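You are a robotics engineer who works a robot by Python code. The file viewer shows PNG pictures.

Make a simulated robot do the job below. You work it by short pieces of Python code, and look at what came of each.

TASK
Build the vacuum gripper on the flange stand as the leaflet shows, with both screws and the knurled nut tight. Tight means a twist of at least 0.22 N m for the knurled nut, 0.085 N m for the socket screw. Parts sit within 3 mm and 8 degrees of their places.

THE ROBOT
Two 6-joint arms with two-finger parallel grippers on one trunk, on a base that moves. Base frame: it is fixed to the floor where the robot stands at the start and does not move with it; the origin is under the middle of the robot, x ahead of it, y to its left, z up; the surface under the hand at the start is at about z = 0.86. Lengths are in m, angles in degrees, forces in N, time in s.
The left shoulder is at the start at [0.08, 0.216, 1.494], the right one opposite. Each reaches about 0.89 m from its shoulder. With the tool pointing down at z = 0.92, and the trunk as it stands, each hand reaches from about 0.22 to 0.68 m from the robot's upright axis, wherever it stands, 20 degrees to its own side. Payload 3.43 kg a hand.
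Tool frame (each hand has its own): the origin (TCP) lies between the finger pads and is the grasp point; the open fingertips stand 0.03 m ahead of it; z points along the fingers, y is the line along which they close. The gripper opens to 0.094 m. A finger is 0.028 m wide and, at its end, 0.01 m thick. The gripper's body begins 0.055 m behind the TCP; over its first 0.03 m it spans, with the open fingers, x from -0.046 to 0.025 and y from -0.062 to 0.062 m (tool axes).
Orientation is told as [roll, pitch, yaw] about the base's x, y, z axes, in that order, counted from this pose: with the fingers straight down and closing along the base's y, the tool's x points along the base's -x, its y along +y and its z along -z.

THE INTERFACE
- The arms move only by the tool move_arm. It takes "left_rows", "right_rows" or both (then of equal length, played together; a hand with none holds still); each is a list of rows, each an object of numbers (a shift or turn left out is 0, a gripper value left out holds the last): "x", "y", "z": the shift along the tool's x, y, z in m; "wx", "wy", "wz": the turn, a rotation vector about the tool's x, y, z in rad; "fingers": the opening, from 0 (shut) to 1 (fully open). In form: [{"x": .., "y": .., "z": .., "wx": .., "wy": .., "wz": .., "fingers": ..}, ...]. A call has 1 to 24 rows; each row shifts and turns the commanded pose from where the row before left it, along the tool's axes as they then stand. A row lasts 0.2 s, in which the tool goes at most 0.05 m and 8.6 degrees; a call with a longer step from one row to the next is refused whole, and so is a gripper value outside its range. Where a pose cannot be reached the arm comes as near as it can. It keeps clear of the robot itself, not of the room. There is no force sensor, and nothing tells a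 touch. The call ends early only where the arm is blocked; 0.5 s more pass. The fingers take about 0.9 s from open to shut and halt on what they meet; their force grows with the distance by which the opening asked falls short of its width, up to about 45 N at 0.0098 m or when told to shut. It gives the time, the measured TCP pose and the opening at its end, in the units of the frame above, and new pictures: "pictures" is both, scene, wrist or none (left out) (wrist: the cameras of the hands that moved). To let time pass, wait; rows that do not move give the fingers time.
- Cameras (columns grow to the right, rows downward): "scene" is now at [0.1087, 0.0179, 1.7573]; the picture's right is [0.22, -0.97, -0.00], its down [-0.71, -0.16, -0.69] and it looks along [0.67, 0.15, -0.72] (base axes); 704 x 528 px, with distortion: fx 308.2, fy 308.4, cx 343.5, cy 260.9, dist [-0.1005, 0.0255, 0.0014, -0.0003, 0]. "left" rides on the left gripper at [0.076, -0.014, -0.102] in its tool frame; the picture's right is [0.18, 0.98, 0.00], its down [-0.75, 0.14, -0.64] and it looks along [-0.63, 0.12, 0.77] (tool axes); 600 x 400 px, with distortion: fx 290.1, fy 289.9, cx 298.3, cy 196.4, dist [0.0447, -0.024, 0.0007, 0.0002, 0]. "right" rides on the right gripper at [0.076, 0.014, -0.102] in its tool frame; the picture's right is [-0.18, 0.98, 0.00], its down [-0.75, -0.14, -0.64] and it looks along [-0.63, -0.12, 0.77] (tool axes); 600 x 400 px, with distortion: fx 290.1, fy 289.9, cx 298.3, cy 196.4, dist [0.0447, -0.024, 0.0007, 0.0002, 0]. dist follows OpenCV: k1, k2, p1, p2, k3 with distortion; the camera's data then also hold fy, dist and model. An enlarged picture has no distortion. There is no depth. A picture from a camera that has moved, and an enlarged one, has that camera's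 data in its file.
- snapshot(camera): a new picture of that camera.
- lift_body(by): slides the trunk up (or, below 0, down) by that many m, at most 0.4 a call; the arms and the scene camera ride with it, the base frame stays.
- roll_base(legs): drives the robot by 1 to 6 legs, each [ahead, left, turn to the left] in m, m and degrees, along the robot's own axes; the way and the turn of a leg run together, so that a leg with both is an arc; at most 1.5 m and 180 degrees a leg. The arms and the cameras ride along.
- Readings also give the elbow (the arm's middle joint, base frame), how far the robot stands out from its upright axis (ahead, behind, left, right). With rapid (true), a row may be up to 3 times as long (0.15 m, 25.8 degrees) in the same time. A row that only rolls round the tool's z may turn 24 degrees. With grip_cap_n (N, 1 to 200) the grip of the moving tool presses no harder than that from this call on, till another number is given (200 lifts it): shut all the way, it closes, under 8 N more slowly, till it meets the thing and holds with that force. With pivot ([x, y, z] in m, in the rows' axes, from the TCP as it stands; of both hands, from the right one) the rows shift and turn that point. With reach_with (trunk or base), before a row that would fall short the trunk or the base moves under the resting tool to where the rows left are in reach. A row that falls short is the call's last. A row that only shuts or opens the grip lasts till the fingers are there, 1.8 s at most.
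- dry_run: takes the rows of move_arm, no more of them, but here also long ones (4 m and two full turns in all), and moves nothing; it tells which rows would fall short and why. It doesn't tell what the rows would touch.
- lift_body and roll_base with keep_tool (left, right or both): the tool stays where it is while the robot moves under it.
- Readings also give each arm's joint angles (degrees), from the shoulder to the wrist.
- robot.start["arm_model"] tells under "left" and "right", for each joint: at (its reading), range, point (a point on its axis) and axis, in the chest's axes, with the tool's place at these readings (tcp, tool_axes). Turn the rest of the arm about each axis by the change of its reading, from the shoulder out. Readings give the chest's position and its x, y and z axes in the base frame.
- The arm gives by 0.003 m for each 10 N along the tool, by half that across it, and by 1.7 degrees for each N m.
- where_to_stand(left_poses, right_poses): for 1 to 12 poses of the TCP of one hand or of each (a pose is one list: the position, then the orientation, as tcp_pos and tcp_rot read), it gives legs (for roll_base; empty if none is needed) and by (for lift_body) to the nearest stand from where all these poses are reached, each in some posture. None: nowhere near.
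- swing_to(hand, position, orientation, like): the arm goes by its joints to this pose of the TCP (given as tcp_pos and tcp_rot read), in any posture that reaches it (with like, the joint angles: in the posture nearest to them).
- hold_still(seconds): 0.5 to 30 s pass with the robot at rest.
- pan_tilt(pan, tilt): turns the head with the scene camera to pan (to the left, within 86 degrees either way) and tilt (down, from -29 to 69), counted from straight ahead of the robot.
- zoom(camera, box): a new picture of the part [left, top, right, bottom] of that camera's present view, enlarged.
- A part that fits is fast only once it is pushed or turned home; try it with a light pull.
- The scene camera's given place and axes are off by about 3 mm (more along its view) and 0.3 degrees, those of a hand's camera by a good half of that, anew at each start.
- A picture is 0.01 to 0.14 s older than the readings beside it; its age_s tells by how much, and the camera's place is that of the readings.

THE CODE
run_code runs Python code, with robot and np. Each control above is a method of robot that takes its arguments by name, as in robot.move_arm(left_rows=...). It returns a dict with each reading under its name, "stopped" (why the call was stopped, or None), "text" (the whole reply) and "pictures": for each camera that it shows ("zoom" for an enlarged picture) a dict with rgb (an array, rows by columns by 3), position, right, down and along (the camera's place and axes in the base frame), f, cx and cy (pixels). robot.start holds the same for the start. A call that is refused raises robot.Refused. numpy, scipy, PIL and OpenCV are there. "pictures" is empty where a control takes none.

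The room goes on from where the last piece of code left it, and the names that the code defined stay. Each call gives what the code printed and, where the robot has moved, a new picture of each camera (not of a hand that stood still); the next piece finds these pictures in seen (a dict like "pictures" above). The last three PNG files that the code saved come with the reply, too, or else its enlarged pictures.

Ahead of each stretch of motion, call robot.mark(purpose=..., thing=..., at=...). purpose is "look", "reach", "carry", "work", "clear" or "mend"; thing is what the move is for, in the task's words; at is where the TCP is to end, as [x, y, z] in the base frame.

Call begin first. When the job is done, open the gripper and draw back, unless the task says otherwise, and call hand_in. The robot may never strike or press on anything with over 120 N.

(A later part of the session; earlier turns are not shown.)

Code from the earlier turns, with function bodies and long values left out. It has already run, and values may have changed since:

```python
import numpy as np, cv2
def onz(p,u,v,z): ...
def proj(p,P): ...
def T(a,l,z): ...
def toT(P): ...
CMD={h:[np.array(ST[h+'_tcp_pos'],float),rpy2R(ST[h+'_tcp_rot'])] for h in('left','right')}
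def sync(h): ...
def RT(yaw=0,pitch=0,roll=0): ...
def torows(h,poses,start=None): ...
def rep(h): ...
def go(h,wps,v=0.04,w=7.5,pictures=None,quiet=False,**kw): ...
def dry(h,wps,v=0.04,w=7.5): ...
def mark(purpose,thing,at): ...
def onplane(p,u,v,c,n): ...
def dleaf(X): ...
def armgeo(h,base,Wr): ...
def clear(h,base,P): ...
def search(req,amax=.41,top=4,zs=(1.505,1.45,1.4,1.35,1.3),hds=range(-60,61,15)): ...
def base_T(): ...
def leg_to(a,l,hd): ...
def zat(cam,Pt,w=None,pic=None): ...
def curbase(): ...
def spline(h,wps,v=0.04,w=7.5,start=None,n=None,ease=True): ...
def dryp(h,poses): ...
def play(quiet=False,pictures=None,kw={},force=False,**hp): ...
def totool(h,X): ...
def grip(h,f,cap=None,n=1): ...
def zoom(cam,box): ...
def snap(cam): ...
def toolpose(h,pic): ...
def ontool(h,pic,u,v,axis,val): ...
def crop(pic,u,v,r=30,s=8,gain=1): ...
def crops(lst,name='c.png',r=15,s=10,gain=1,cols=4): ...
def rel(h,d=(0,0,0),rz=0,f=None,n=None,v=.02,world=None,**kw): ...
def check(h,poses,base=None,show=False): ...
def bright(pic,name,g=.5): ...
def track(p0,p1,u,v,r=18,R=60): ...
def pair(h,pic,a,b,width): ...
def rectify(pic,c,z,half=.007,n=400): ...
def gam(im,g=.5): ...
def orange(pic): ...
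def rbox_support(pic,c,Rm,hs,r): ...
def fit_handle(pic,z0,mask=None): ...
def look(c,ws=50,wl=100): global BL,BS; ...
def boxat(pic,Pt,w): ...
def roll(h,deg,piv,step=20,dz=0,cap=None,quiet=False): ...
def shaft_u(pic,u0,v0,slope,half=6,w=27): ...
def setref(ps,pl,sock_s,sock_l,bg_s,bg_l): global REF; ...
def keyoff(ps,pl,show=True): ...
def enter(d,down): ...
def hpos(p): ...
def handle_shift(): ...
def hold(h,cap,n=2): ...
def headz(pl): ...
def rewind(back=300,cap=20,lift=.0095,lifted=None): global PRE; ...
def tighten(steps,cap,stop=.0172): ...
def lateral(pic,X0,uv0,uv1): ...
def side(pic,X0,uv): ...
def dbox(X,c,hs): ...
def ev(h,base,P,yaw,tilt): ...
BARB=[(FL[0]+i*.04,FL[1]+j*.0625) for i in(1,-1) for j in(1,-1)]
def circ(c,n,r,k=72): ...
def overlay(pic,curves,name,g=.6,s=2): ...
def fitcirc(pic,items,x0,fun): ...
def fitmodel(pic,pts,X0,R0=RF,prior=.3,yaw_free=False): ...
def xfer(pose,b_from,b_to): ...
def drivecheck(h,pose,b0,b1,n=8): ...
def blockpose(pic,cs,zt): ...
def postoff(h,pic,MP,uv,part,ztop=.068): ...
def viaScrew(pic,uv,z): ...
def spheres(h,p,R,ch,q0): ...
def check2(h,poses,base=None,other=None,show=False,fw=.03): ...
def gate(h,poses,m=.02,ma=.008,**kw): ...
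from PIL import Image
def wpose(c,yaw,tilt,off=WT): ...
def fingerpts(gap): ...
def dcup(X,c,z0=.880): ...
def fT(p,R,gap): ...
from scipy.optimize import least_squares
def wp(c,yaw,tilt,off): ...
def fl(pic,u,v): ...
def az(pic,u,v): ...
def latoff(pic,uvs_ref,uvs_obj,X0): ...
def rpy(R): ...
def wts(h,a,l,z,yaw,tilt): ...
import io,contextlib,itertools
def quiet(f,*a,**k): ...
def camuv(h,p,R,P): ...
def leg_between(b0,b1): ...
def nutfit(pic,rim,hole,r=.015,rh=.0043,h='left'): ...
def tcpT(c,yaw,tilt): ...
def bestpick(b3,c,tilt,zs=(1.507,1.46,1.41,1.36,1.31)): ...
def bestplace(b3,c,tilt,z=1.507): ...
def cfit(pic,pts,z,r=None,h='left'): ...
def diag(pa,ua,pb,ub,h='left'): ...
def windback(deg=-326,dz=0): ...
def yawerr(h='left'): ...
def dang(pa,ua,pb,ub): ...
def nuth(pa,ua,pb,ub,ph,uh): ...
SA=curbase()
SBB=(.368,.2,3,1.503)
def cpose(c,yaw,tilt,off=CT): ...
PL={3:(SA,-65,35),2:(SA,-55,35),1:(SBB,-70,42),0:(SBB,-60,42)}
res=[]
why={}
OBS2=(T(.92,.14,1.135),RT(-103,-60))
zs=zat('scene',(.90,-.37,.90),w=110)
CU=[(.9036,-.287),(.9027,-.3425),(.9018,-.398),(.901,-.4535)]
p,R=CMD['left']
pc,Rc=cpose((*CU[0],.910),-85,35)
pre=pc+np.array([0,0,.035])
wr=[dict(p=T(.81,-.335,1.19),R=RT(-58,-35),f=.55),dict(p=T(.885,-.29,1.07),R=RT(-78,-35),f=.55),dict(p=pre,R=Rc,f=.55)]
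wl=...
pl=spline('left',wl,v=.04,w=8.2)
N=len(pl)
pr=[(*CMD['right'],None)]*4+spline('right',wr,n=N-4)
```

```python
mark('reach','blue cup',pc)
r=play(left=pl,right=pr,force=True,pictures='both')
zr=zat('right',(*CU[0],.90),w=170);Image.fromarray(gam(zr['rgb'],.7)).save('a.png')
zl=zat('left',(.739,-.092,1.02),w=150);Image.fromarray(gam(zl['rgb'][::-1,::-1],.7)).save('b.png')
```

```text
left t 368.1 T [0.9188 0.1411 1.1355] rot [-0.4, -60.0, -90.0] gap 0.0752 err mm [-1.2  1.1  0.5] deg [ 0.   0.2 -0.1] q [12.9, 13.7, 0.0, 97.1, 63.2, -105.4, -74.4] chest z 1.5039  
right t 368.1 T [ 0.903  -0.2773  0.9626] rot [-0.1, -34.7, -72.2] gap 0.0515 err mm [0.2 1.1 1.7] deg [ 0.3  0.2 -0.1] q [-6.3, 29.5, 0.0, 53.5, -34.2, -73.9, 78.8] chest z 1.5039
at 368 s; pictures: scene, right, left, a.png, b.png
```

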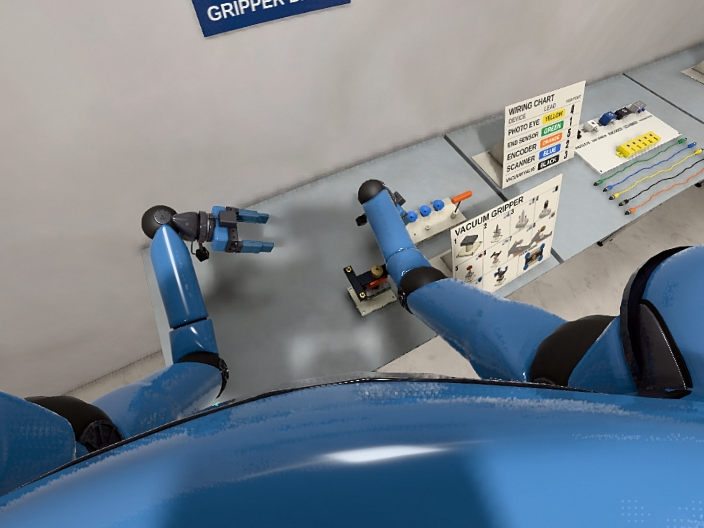

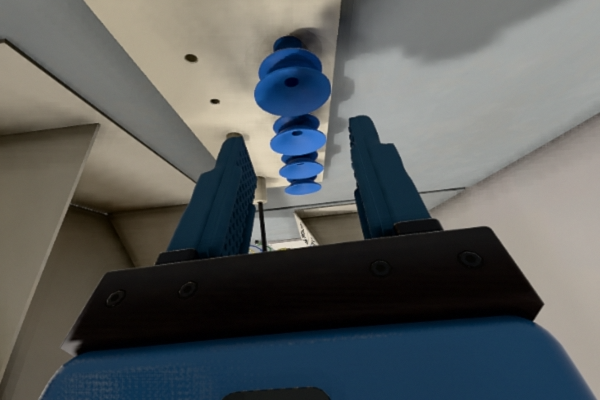

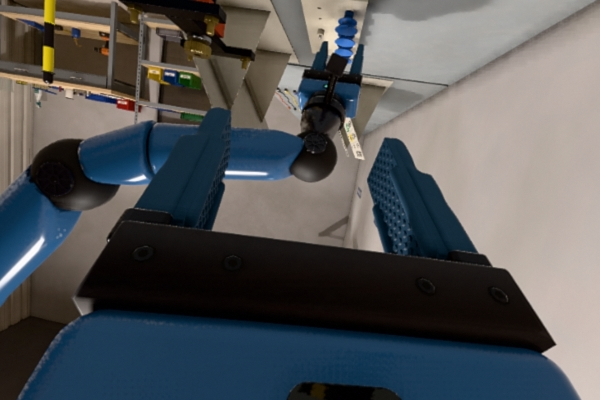

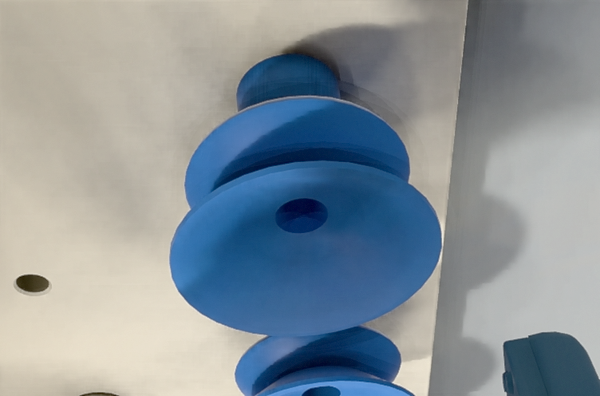

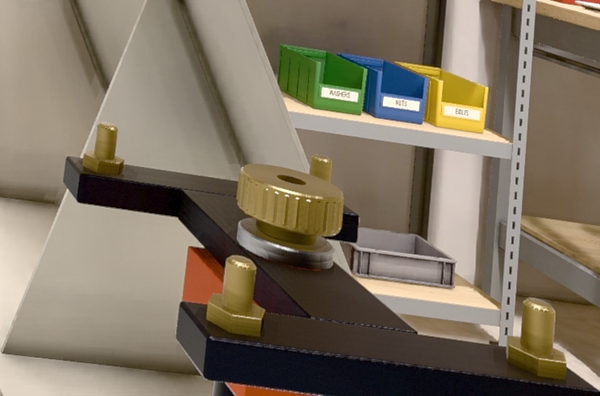

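```python
def wfit(pic,pts,z):
    X=np.array([toT(onz(pic,u,v,z))[:2] for u,v in pts])
    f=least_squares(lambda x:np.linalg.norm(X-x[:2],axis=1)-x[2],[*X.mean(0),.012]);return np.round(f.x,4),np.round(f.fun*1e3,2)
print('foot',wfit(zr,[(288,55),(265,59),(247,72),(237,95),(312,58),(330,70),(339,88)],.880))
rim=[(170,258),(442,245),(307,336),(200,311),(410,300),(250,330),(360,326),(180,228),(432,213)]
for z in (.907,.909,.911,.913): print(z,wfit(zr,rim,z))
bel=[(185,187),(192,157),(225,121),(297,96),(360,109),(398,136),(410,168)]
for z in (.893,.895,.897): print(z,wfit(zr,bel,z))
zl=zat('left',(*CU[0],.90),w=50);Image.fromarray(gam(zl['rgb'][::-1,::-1],.7)).save('b.png')
```

```text
foot (array([ 0.9033, -0.2887,  0.008 ]), array([-0.1 ,  0.15,  0.03, -0.07, -0.03, -0.06,  0.08]))
0.907 (array([ 0.9033, -0.2934,  0.0209]), array([ 0.17, -0.15,  0.16, -0.2 ,  0.33, -0.67,  0.39,  0.34, -0.36]))
0.909 (array([ 0.9034, -0.2906,  0.0204]), array([ 0.16, -0.15,  0.16, -0.2 ,  0.33, -0.66,  0.39,  0.33, -0.36]))
0.911 (array([ 0.9034, -0.2877,  0.02  ]), array([ 0.16, -0.15,  0.15, -0.19,  0.32, -0.65,  0.38,  0.33, -0.35]))
0.913 (array([ 0.9034, -0.2848,  0.0196]), array([ 0.16, -0.14,  0.15, -0.19,  0.31, -0.63,  0.37,  0.32, -0.34]))
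0.893 (array([ 0.9032, -0.2928,  0.0175]), array([ 0.01, -0.11,  0.  ,  0.36, -0.33, -0.11,  0.18]))
0.895 (array([ 0.9032, -0.2903,  0.0172]), array([ 0.01, -0.11,  0.  ,  0.36, -0.32, -0.11,  0.17]))
0.897 (array([ 0.9032, -0.2878,  0.0169]), array([ 0.01, -0.11,  0.  ,  0.35, -0.32, -0.1 ,  0.17]))
at 368 s; pictures: b.png
```

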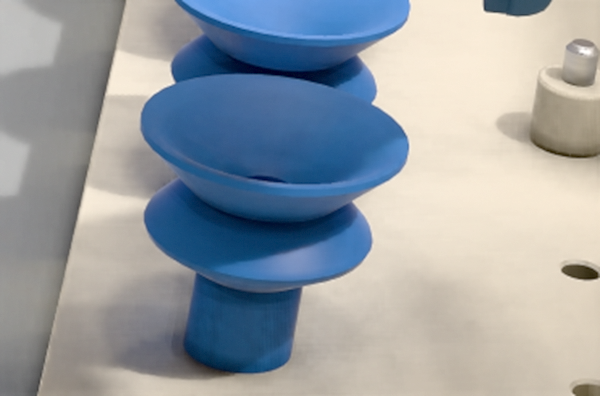

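```python
CT=np.array([-.001,0,.0145])
pc,Rc=cpose((.9033,-.2885,.911),-85,35,CT)
print(fT(pc,Rc,.0515)[:,2].min(),[round(dcup(fT(pc,Rc,.0515),np.array(c)).min(),4) for c in CU])
ps=spline('right',[dict(p=pc+np.array([0,0,.018]),R=Rc),dict(p=pc,R=Rc)],v=.016)
gate('right',ps)
r=play(right=ps)
CB=[215,75,385,188]
zr=zoom('right',CB);Image.fromarray(gam(zr['rgb'],.65)).save('a.png')
zl=zat('left',(*CU[0],.90),w=60);Image.fromarray(gam(zl['rgb'][::-1,::-1],.7)).save('b.png')
```

```text
0.889699496768255 [np.float64(0.0053), np.float64(0.0201), np.float64(0.0707), np.float64(0.125)]
right 4 leaf 0.110@3 asm 0.054@3 key 0.160 arm 0.223@0 low 0.941 j6 72@0 err 0.0000 j1 -6..-6 j4max 50 j7 80..85
right t 369.4 T [ 0.9021 -0.2782  0.9223] rot [-0.1, -34.8, -72.3] gap 0.0515 err mm [-0.4  1.2 -0. ] deg [ 0.2  0.1 -0.2] q [-6.2, 32.9, 0.0, 40.3, -36.4, -65.8, 84.8] chest z 1.5039
at 369 s; pictures: scene, right, a.png, b.png
```

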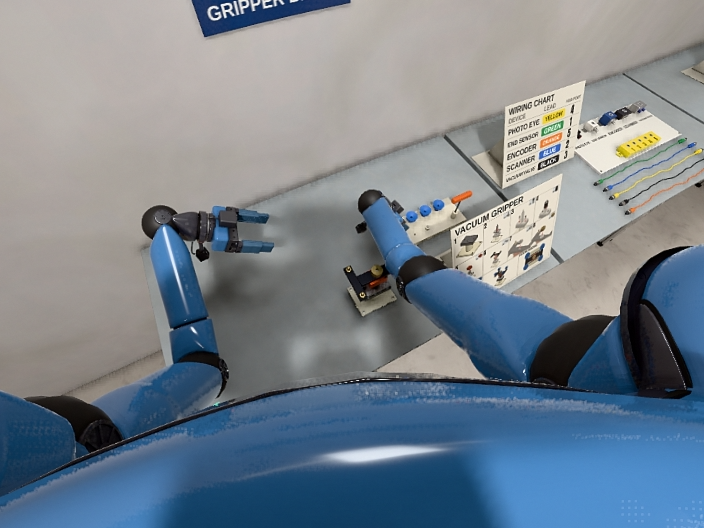

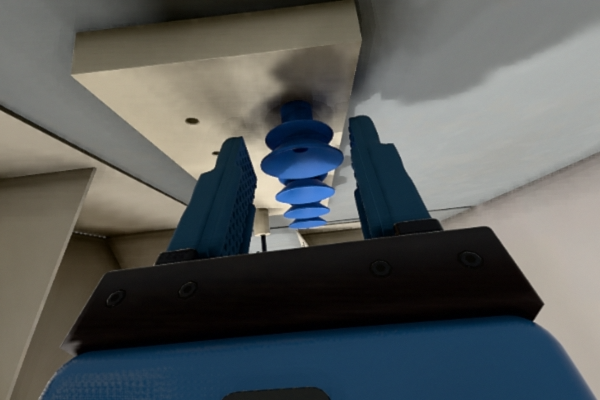

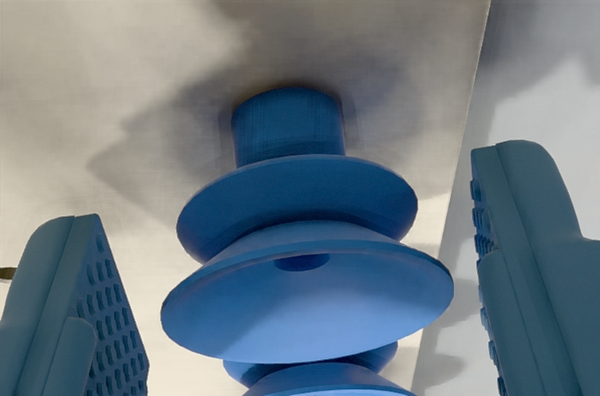

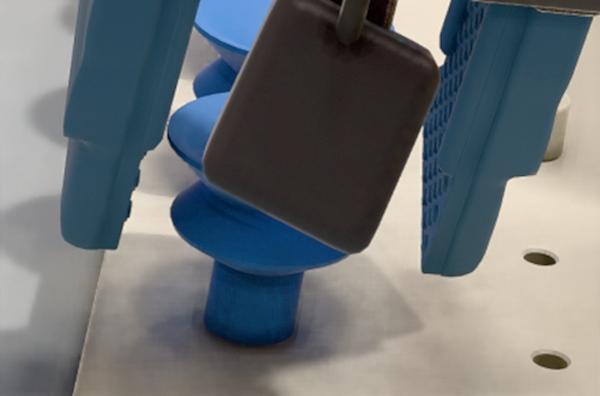

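```python
def cupfit(pic,rim,foot,h='right'):
    "rim centre and the foot's centre of an upright cup, in the tool frame"
    p,R=toolpose(h,pic)
    def res(x):
        o=[np.linalg.norm(onz(pic,u,v,x[2])[:2]-x[:2])-.020 for u,v in rim]
        o+=[np.linalg.norm(onz(pic,u,v,x[2]-.031)[:2]-x[:2])-.008 for u,v in foot]
        return np.array(o)*1e3
    f=least_squares(res,p+R@CT,x_scale=.001);return np.round(R.T@(f.x-p),4),np.round(toT(f.x),4),np.round(f.fun,1)
print(cupfit(zr,[(161,315),(454,288),(300,363),(200,354),(400,340),(180,282),(430,257)],[(288,87),(255,95),(233,113),(320,91),(340,105)]))
print(pair('right',zr,(161,315),(454,288),.040))
```

```text
(array([-0.0017,  0.0013,  0.0161]), array([ 0.9047, -0.2888,  0.911 ]), array([ 0.2,  0.2,  0.4, -0.1,  0.2,  1.7,  1.1, -0.7, -0.6, -0.2, -0.4,
        0.2]))
[0.0008 0.0015 0.0152]
at 369 s; pictures: none, as the robot has not moved
```

```python
p,R=CMD['right']
r=play(right=[(p+R@np.array([0,.001,0]),R,None)],kw=dict(grip_cap_n=15))
grip('right',0,cap=15)
zr=zoom('right',CB);Image.fromarray(gam(zr['rgb'],.65)).save('a.png')
zl=zat('left',(*CU[0],.90),w=60);Image.fromarray(gam(zl['rgb'][::-1,::-1],.7)).save('b.png')
```

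```text
right t 369.9 T [ 0.9034 -0.2797  0.9233] rot [-0.1, -34.7, -72.3] gap 0.0515 err mm [-0.1 -0.4  1. ] deg [ 0.3  0.2 -0.2] q [-6.2, 33.5, 0.0, 39.3, -36.5, -65.4, 85.0] chest z 1.5039  
right t 371.5 T [ 0.903  -0.2796  0.9237] rot [-0.2, -34.7, -72.2] gap 0.039 err mm [-0.5 -0.3  1.4] deg [ 0.2  0.2 -0.1] q [-6.2, 33.6, 0.0, 39.1, -36.5, -65.5, 85.0] chest z 1.5039
at 372 s; pictures: scene, right, a.png, b.png
```

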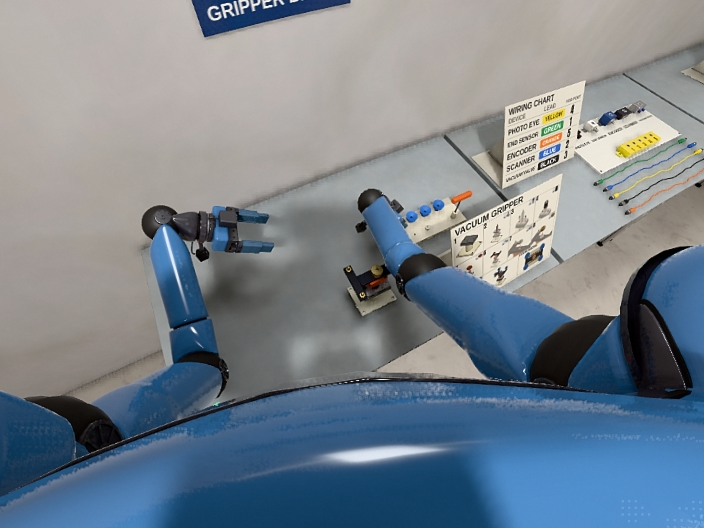

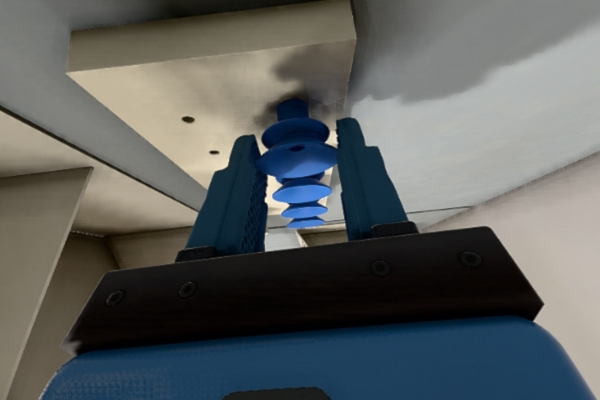

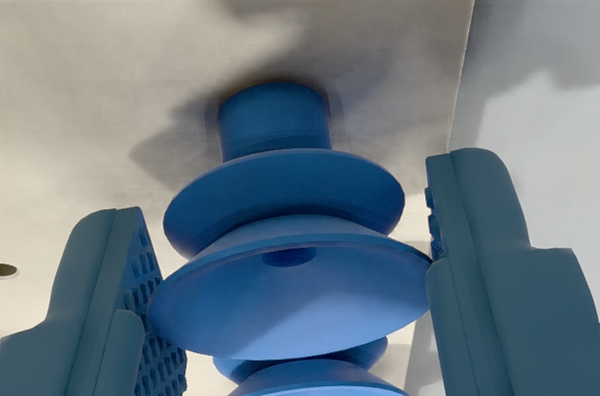

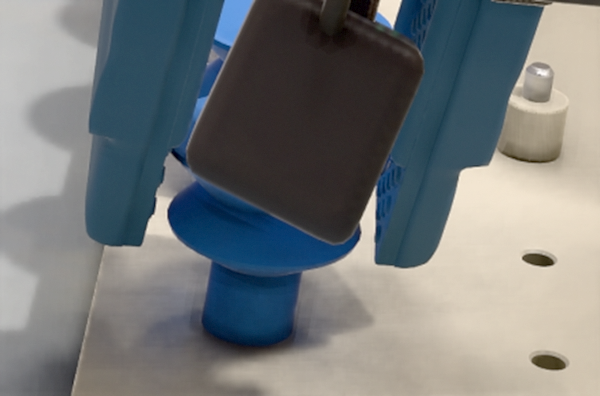

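```python
ZC0=zr
mark('carry','blue cup',cpose((*BARB[3],1.044),-65,35,CT)[0])
p,R=CMD['right']
ps=spline('right',[dict(p=p+np.array([0,0,.012]),R=R,),dict(p=p+np.array([0,0,.04]),R=R)],v=.014)
r=play(right=ps)
zr=zoom('right',CB);Image.fromarray(gam(zr['rgb'],.65)).save('a.png')
zl=zat('left',(*CU[0],.91),w=80);Image.fromarray(gam(zl['rgb'][::-1,::-1],.7)).save('b.png')
```

```text
right t 372.7 T [ 0.9019 -0.2797  0.9636] rot [-0.2, -34.7, -72.1] gap 0.039 err mm [-1.6 -0.3  1.3] deg [ 0.2  0.2 -0. ] q [-6.1, 29.7, 0.0, 53.4, -34.2, -74.0, 78.5] chest z 1.5039
at 373 s; pictures: scene, right, a.png, b.png
```

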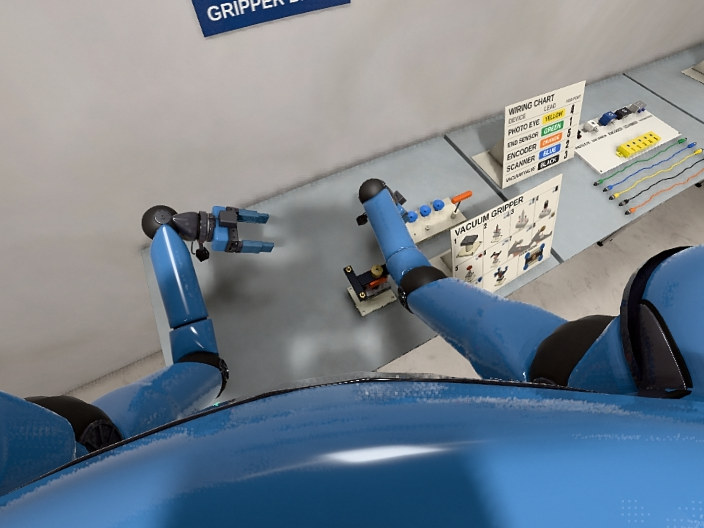

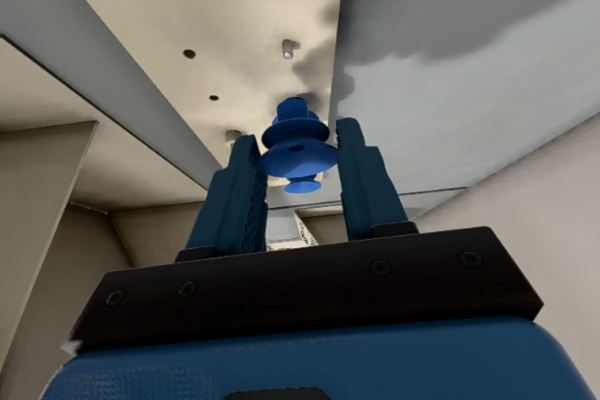

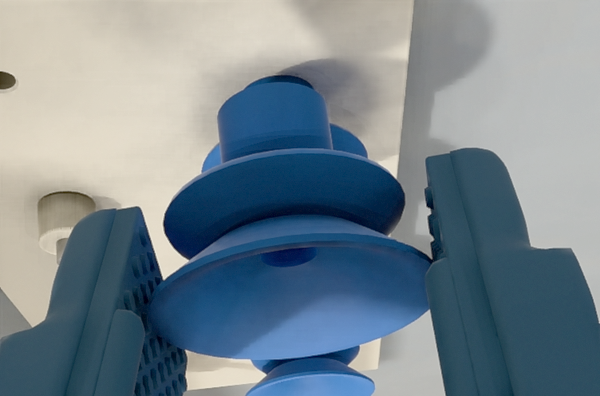

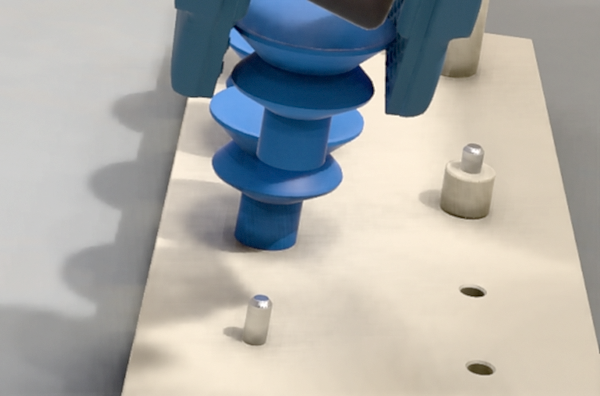

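```python
CH=np.array([.002,0,.0145])
th=np.radians(-2);Rz=np.array([[np.cos(th),-np.sin(th)],[np.sin(th),np.cos(th)]])
BARB2=[tuple(np.array([.7398,-.0932])+Rz@np.array(x)) for x in [(.04,.0625),(.04,-.0625),(-.04,.0625),(-.04,-.0625)]];print(np.round(BARB2,4))
def cw(c,yaw,tilt): 
    p,R=cpose(c,yaw,tilt,CH);return dict(p=p,R=R)
b=BARB2[3]
ps=spline('right',[cw((.875,-.265,1.035),-82,35),cw((.79,-.205,1.08),-73,35),cw((b[0]+.01,b[1]-.006,1.075),-66,35),cw((*b,1.062),-65,35)],v=.04)
gate('right',ps)
for x in ps: print(np.round(toT(x[0]+x[1]@CH),3),end=' ')
r=play(right=ps)
PB=[225,50,375,150]
zr=zoom('right',PB);Image.fromarray(gam(zr['rgb'],.65)).save('a.png')
zl=zat('left',(*b,1.035),w=70);Image.fromarray(gam(zl['rgb'][::-1,::-1],.7)).save('b.png')
```

```text
[[ 0.782  -0.0321]
 [ 0.7776 -0.1571]
 [ 0.702  -0.0293]
 [ 0.6976 -0.1543]]
right 9 leaf 0.070@4 asm 0.066@0 key 0.175 arm 0.189@5 low 1.008 j6 100@6 err 0.0000 j1 -20..-7 j4max 128 j7 54..75
[ 0.9   -0.283  0.976] [ 0.887 -0.274  1.014] [ 0.871 -0.262  1.04 ] [ 0.844 -0.242  1.062] [ 0.812 -0.219  1.077] [ 0.779 -0.198  1.08 ] [ 0.742 -0.179  1.079] [ 0.709 -0.161  1.075] [ 0.698 -0.154  1.062] right t 375.0 T [ 0.6954 -0.1475  1.0755] rot [0.3, -35.0, -52.6] gap 0.039 err mm [0.6 0.7 0.5] deg [ 0.1 -0.2 -0.2] q [-19.5, -12.5, 0.0, 127.7, -31.6, -97.3, 55.9] chest z 1.5039
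at 375 s; pictures: scene, right, a.png, b.png
```

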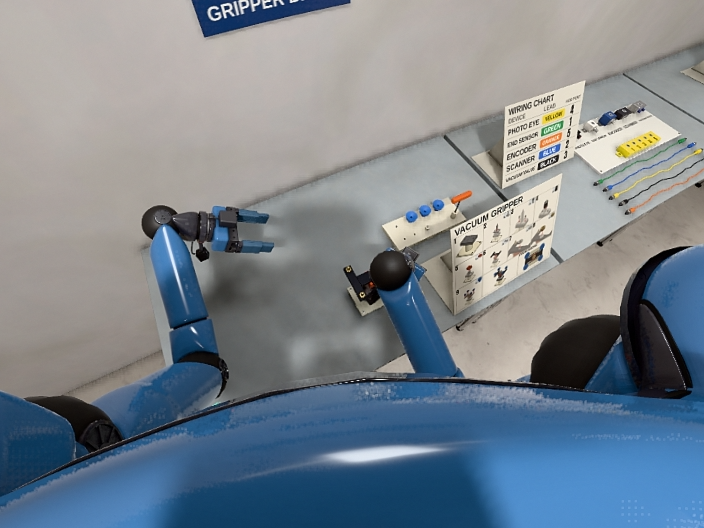

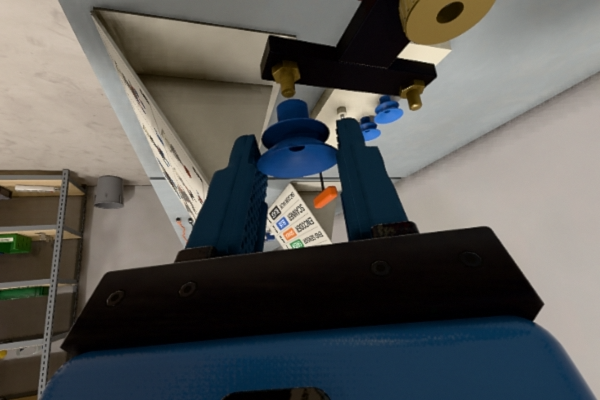

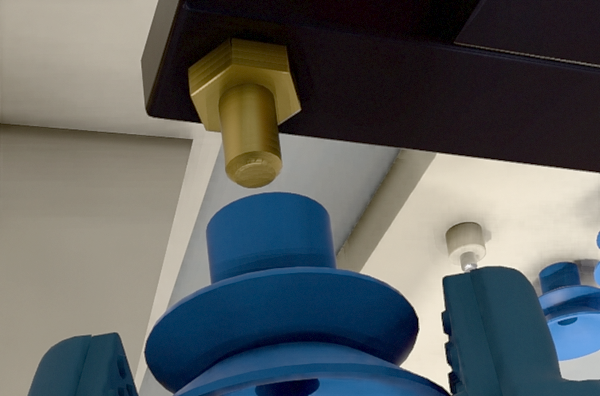

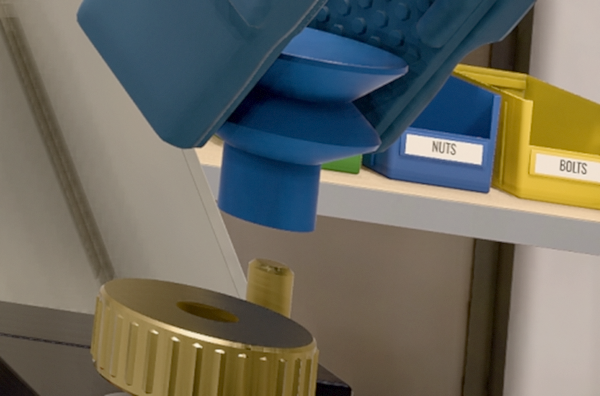

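```python
def cupoff(b,zr,rb,rs,zl,lb,ls,zb=None,zs=None):
    "rb,rs: edges of barb and stem in the right picture; lb,ls: in the (turned) left picture"
    F=lambda P:[fl(zl,*q) for q in P]
    n1,d1,g1=latoff(zl,F(lb),F(ls),b);n2,d2,g2=latoff(zr,rb,rs,b)
    off=np.linalg.solve(np.array([n1,n2]),[d1,d2])
    print('left n',n1.round(2),'d %.4f'%d1,'right n',n2.round(2),'d %.4f'%d2,'stem - barb',off.round(4))
    print('widths: barb %.4f %.4f stem %.4f %.4f'%(latoff(zl,F(lb[:1]),F(lb[1:2]),b)[1],latoff(zr,rb[:1],rb[1:2],b)[1],latoff(zl,F(ls[:1]),F(ls[1:2]),b)[1],latoff(zr,rs[:1],rs[1:2],b)[1]))
    for nm,uv in (('barb tip',zb),('stem bottom',zs)):
        if uv: o,d=az(zl,*fl(zl,*uv));print(nm,'%.4f'%(o+d*g1)[2])
    return off
off=cupoff(b,zr,[(225,163),(282,158)],[(206,232),(329,220)],zl,[(248,272),(294,276)],[(217,205),(315,222)],(271,265),(266,215))
print('lean of stem',latoff(zr,[(206,232),(329,220)],[(211,281),(336,267)],b)[1],'of barb',latoff(zr,[(219,105),(274,100)],[(225,163),(282,158)],b)[1],latoff(zl,[fl(zl,217,205),fl(zl,315,222)],[fl(zl,224,150),fl(zl,321,168)],b)[1])
```

```text
left n [ 0.88 -0.48] d 0.0018 right n [0.95 0.31] d 0.0008 stem - barb [ 0.0013 -0.0013]
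widths: barb -0.0073 0.0073 stem -0.0159 0.0155
barb tip 1.0235
stem bottom 1.0313
lean of stem 5.3215201017592144e-05 of barb 4.562530059970072e-05 -0.0001914987187896112
at 375 s; pictures: none, as the robot has not moved
```

```python
rel('right',world=(-.0012,.0012,-.0055),n=2)
zr=zoom('right',PB);Image.fromarray(gam(zr['rgb'],.65)).save('a.png')
zl=zat('left',(*b,1.035),w=70);Image.fromarray(gam(zl['rgb'][::-1,::-1],.7)).save('b.png')
```

```text
right t 375.8 T [ 0.6923 -0.1463  1.0698] rot [0.2, -35.0, -52.6] gap 0.039 err mm [-1.3  0.7  0.3] deg [ 0.1 -0.1 -0.3] q [-19.7, -13.1, 0.0, 127.3, -31.6, -96.6, 56.6] chest z 1.5039
at 376 s; pictures: scene, right, a.png, b.png
```

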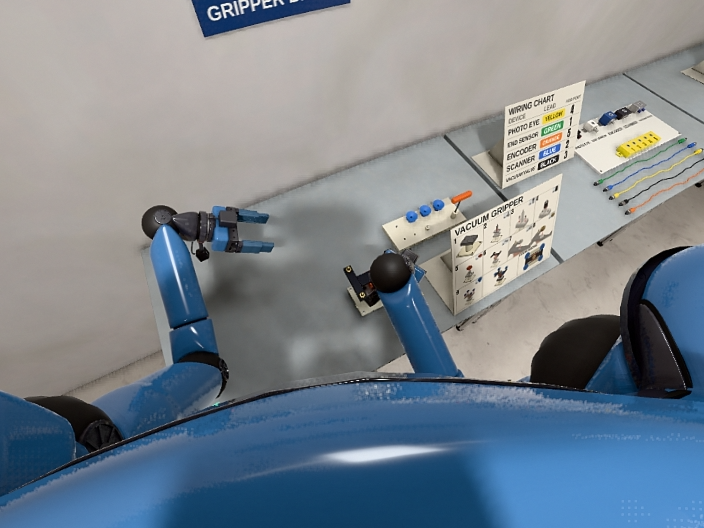

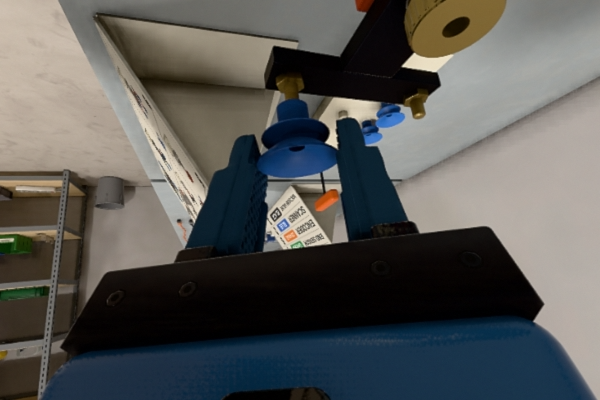

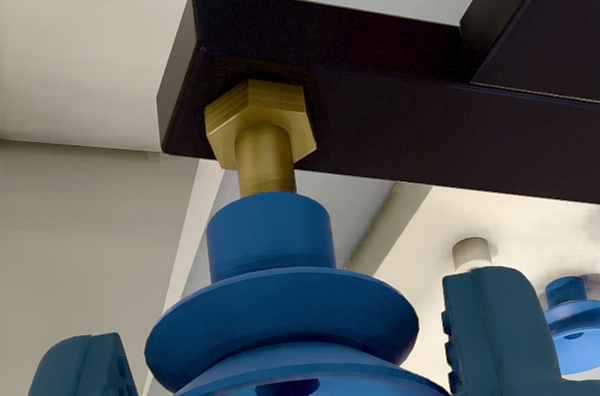

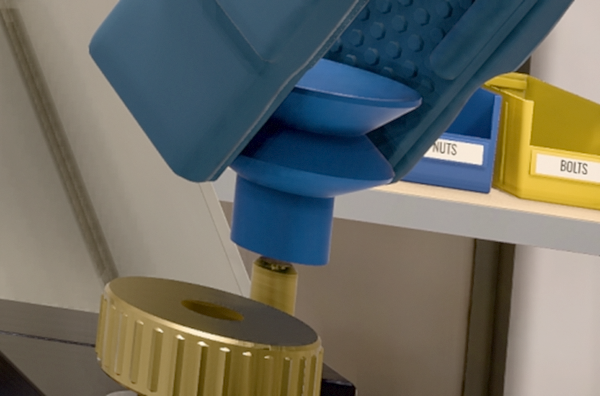

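```python
off=cupoff(b,zr,[(240,195),(296,190)],[(206,232),(329,220)],zl,[(252,271),(298,275)],[(231,237),(328,254)],(275,264),(280,247))
```

```text
left n [ 0.88 -0.48] d -0.0003 right n [0.95 0.33] d -0.0006 stem - barb [-0.0005 -0.0004]
widths: barb -0.0073 0.0072 stem -0.0156 0.0157
barb tip 1.0236
stem bottom 1.0265
at 376 s; pictures: none, as the robot has not moved
```

```python
mark('work','blue cup',cpose((*b,1.044),-65,35,CH)[0])
p,R=CMD['right']
r=play(right=[(p+T(.0004,.0003,-d),R,None) for d in (.0025,.005,.0075)],kw=dict(grip_cap_n=30))
zr=zoom('right',PB);Image.fromarray(gam(zr['rgb'],.65)).save('a.png')
zl=zat('left',(*b,1.035),w=70);Image.fromarray(gam(zl['rgb'][::-1,::-1],.7)).save('b.png')
```

```text
right t 376.6 T [ 0.6932 -0.1465  1.0644] rot [0.1, -35.0, -52.4] gap 0.0388 err mm [-0.9  0.2  2.4] deg [ 0.1 -0.1 -0.1] q [-19.8, -13.4, 0.0, 126.3, -31.5, -95.6, 57.3] chest z 1.5039
at 377 s; pictures: scene, right, a.png, b.png
```

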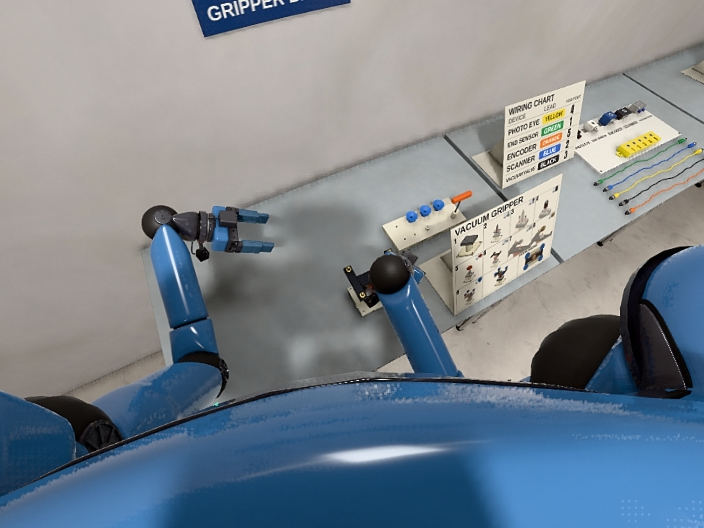

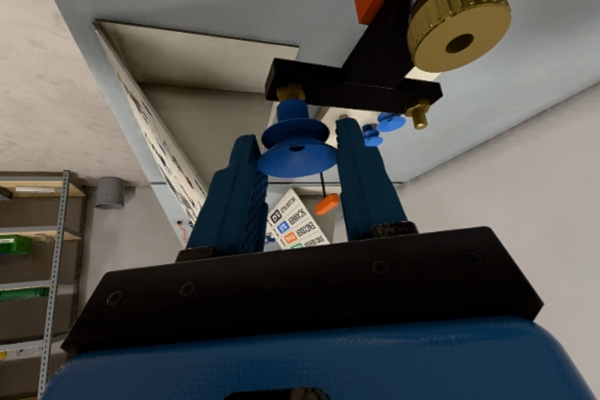

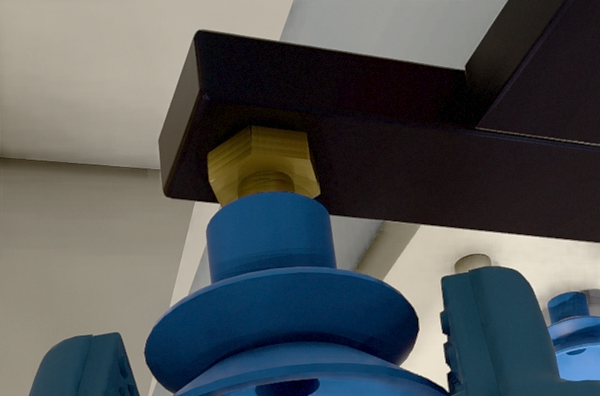

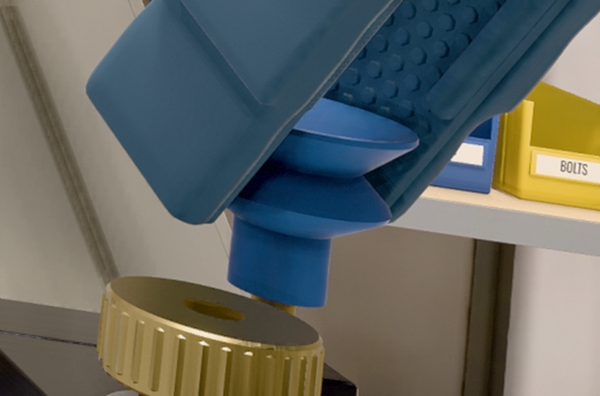

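```python
ZL0=zl
p,R=CMD['right']
r=play(right=[(p+T(0,0,-d),R,None) for d in (.0025,.005,.0075)])
zr=zoom('right',PB);Image.fromarray(gam(zr['rgb'],.65)).save('a.png')
zl=zat('left',(*b,1.035),w=70);Image.fromarray(gam(zl['rgb'][::-1,::-1],.7)).save('b.png')
```

```text
right t 377.5 T [ 0.6921 -0.147   1.0584] rot [0.4, -35.0, -52.6] gap 0.0388 err mm [-1.9 -0.3  3.9] deg [ 0.2 -0.3 -0.2] q [-19.7, -13.7, 0.0, 125.4, -31.4, -94.2, 58.0] chest z 1.5031
at 378 s; pictures: scene, right, a.png, b.png
```

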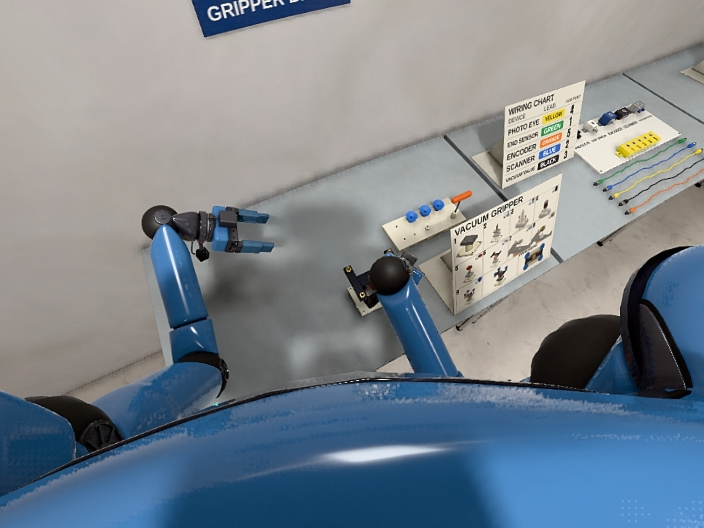

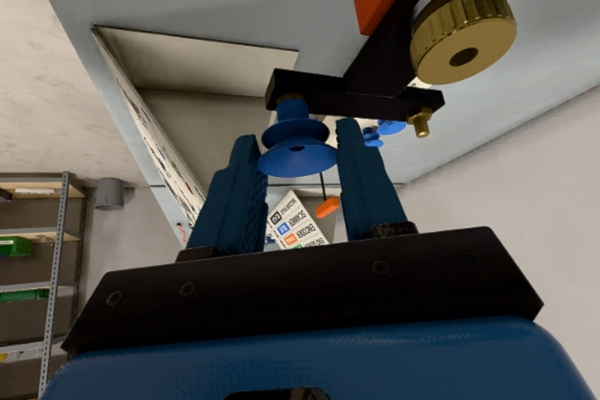

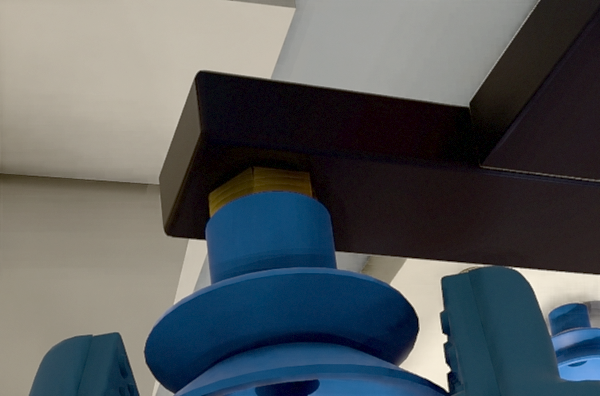

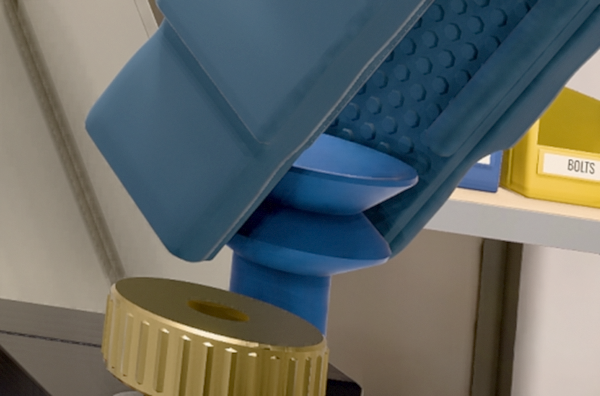

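```python
ZR1=zr
p,R=CMD['right']
r=play(right=[(p+T(0,0,-d),R,None) for d in (.003,)])
zr=zoom('right',PB);Image.fromarray(gam(zr['rgb'],.55)).save('a.png')
zl=zat('left',(*b,1.035),w=70);Image.fromarray(gam(zl['rgb'][::-1,::-1],.7)).save('b.png')
```

```text
right t 378.0 T [ 0.6921 -0.147   1.0583] rot [0.5, -35.3, -52.7] gap 0.0388 err mm [-1.9 -0.3  6.8] deg [ 0.  -0.5 -0.2] q [-19.8, -13.8, 0.0, 125.2, -31.6, -94.0, 58.2] chest z 1.5032
at 378 s; pictures: scene, a.png, b.png
```

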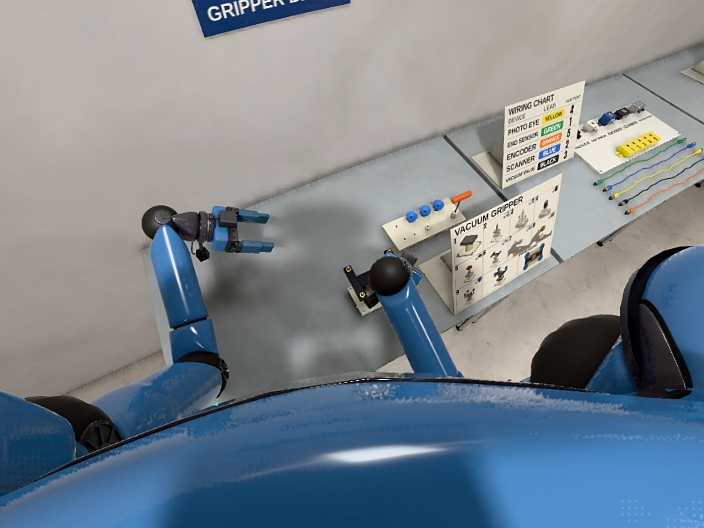

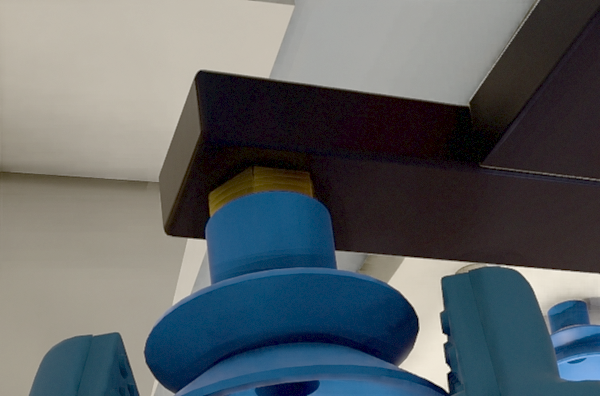

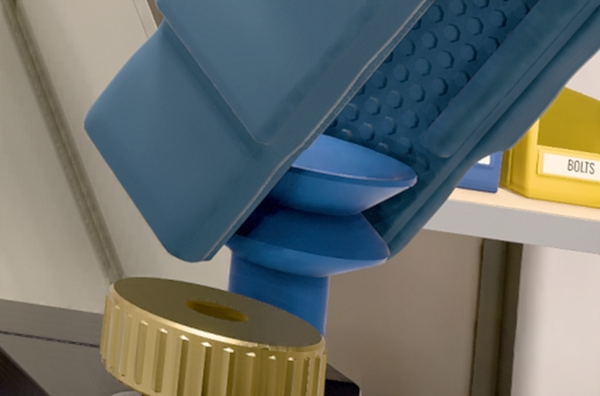

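```python
p,R=CMD['right']
r=play(right=[(p+T(0,0,d),R,None) for d in (.004,.0074)])
zr=zoom('right',PB);Image.fromarray(gam(zr['rgb'],.55)).save('a.png')
zl=zat('left',(*b,1.035),w=70);Image.fromarray(gam(zl['rgb'][::-1,::-1],.7)).save('b.png')
```

```text
right t 378.8 T [ 0.6941 -0.1471  1.0619] rot [0.3, -35.0, -52.5] gap 0.0388 err mm [ 0.  -0.4  3. ] deg [ 0.2 -0.2 -0.1] q [-19.7, -13.5, 0.0, 125.8, -31.4, -95.0, 57.6] chest z 1.5029
at 379 s; pictures: scene, right, a.png, b.png
```

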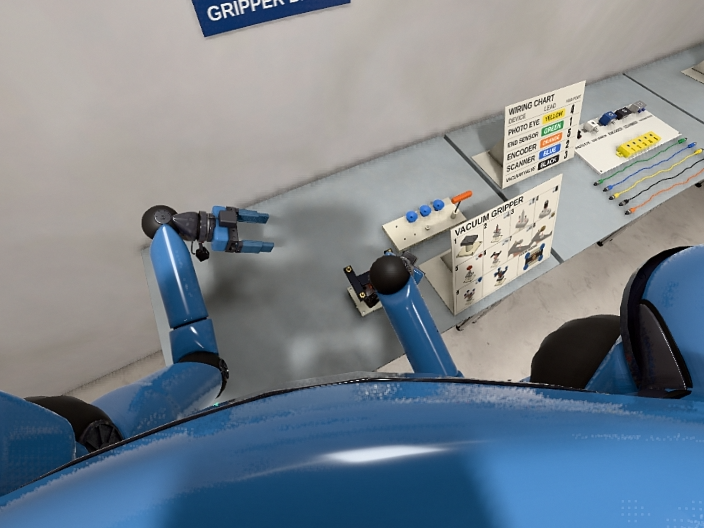

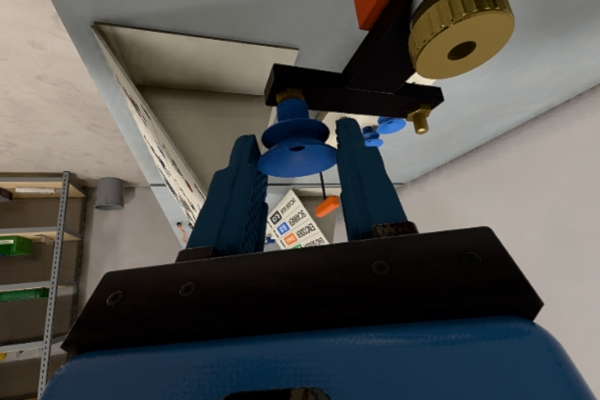

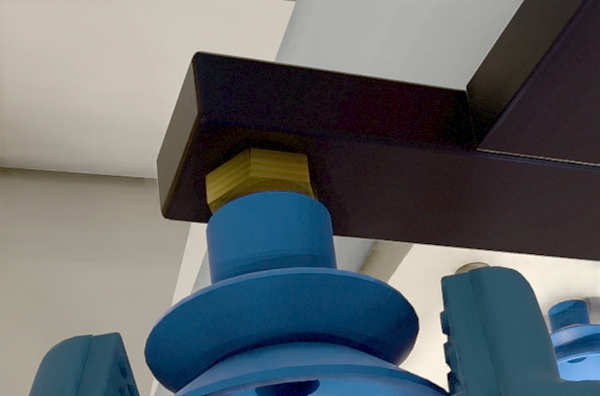

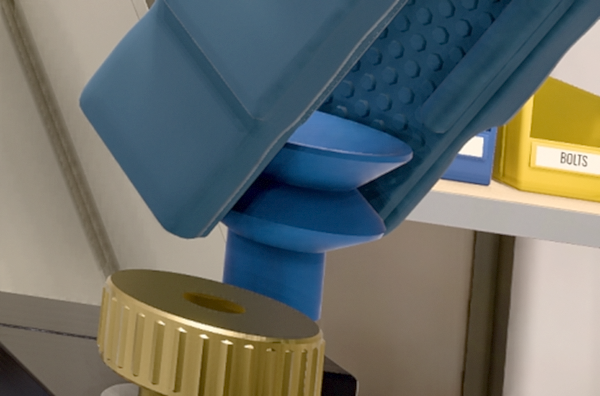

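```python
p,R=CMD['right']
r=play(right=[(p+T(0,0,-d),R,None) for d in (.004,.008,.012)],kw=dict(grip_cap_n=45))
zr=zoom('right',PB);Image.fromarray(gam(zr['rgb'],.55)).save('a.png')
zl=zat('left',(*b,1.035),w=70);Image.fromarray(gam(zl['rgb'][::-1,::-1],.7)).save('b.png')
```

```text
right t 379.6 T [ 0.693  -0.1458  1.0584] rot [0.3, -35.8, -52.7] gap 0.0385 err mm [-1.   1.  11.5] deg [-0.5 -0.7 -0.3] q [-20.1, -13.7, 0.0, 124.9, -32.1, -93.7, 58.6] chest z 1.5039
at 380 s; pictures: scene, right, a.png, b.png
```

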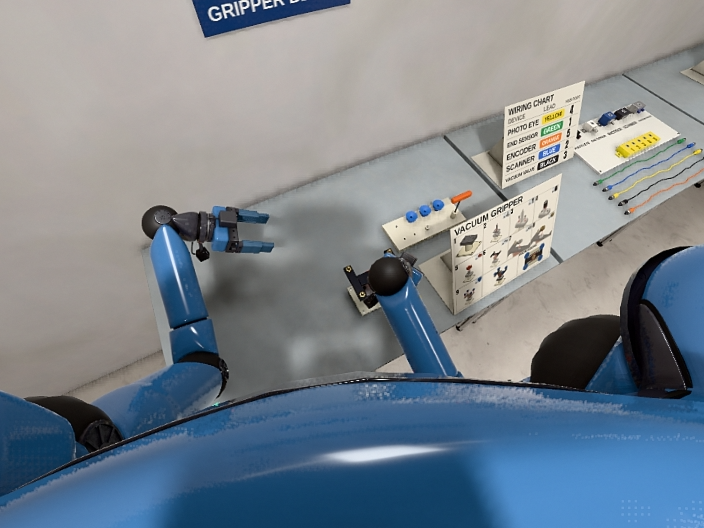

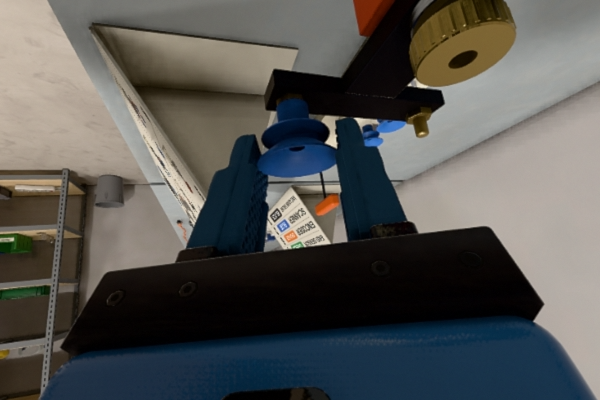

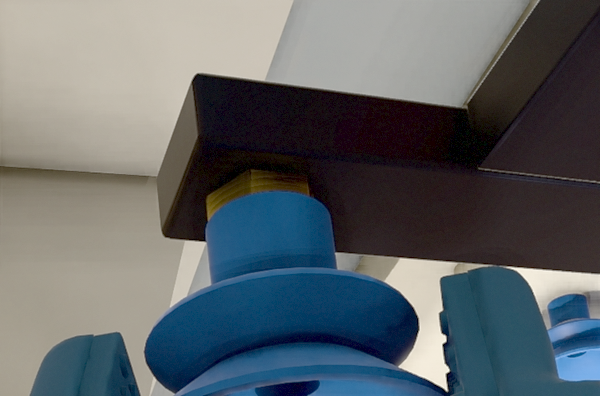

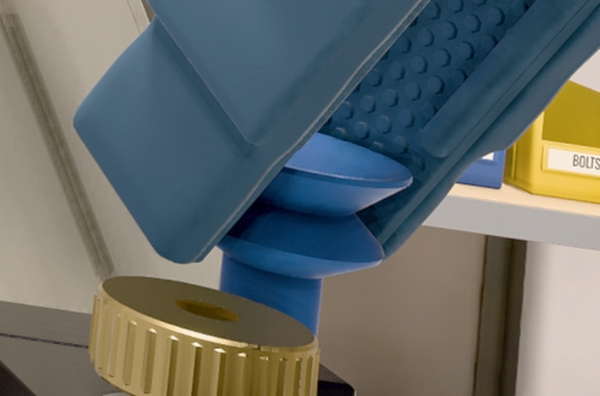

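```python
p,R=CMD['right']
r=play(right=[(p+T(0,0,d),R,None) for d in (.005,.009,.0106)])
zr=zoom('right',PB);Image.fromarray(gam(zr['rgb'],.55)).save('a.png')
zl=zat('left',(*b,1.035),w=70);Image.fromarray(gam(zl['rgb'][::-1,::-1],.7)).save('b.png')
```

```text
right t 380.6 T [ 0.6945 -0.1464  1.0585] rot [0.1, -35.1, -52.4] gap 0.0385 err mm [0.5 0.3 1. ] deg [-0.  -0.1 -0.1] q [-19.8, -13.5, 0.0, 125.5, -31.5, -94.9, 57.7] chest z 1.5026
at 381 s; pictures: scene, a.png, b.png
```

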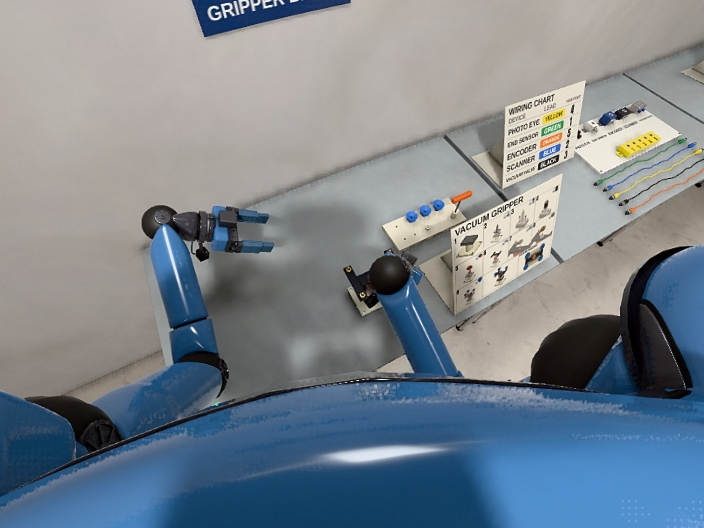

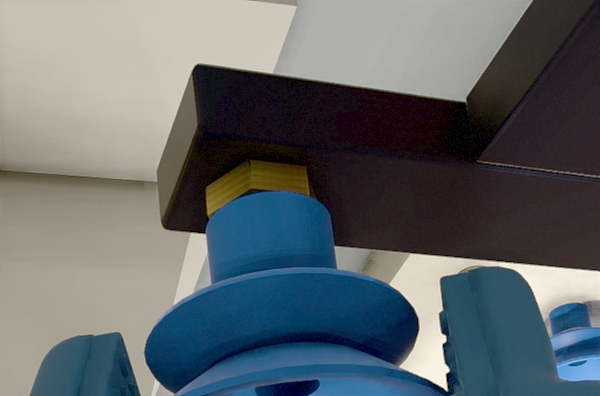

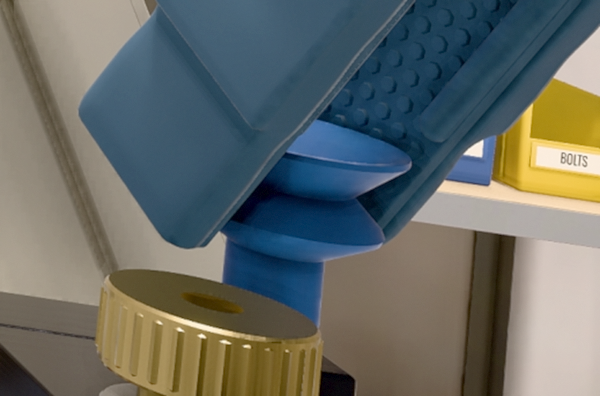

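```python
p,R=CMD['right']
r=play(right=[(p+T(0,0,-.0016),R,None)])
mark('clear','blue cup',p+np.array([0,0,.04]))
grip('right',.55)
zr=zoom('right',PB);Image.fromarray(gam(zr['rgb'],.55)).save('a.png')
zf=zoom('scene',[452,270,522,322]);Image.fromarray(zf['rgb']).save('b.png')
```

```text
right t 381.1 T [ 0.6929 -0.1471  1.058 ] rot [0.1, -35.1, -52.5] gap 0.0385 err mm [-1.1 -0.4  2.1] deg [-0.  -0.1 -0.2] q [-19.9, -13.7, 0.0, 125.5, -31.6, -94.6, 58.0] chest z 1.5027  
right t 381.9 T [ 0.693  -0.1471  1.0576] rot [0.1, -35.1, -52.5] gap 0.0515 err mm [-1.  -0.4  1.7] deg [-0.  -0.1 -0.2] q [-19.9, -13.7, 0.0, 125.4, -31.5, -94.6, 58.0] chest z 1.5027
at 382 s; pictures: scene, right, a.png, b.png
```

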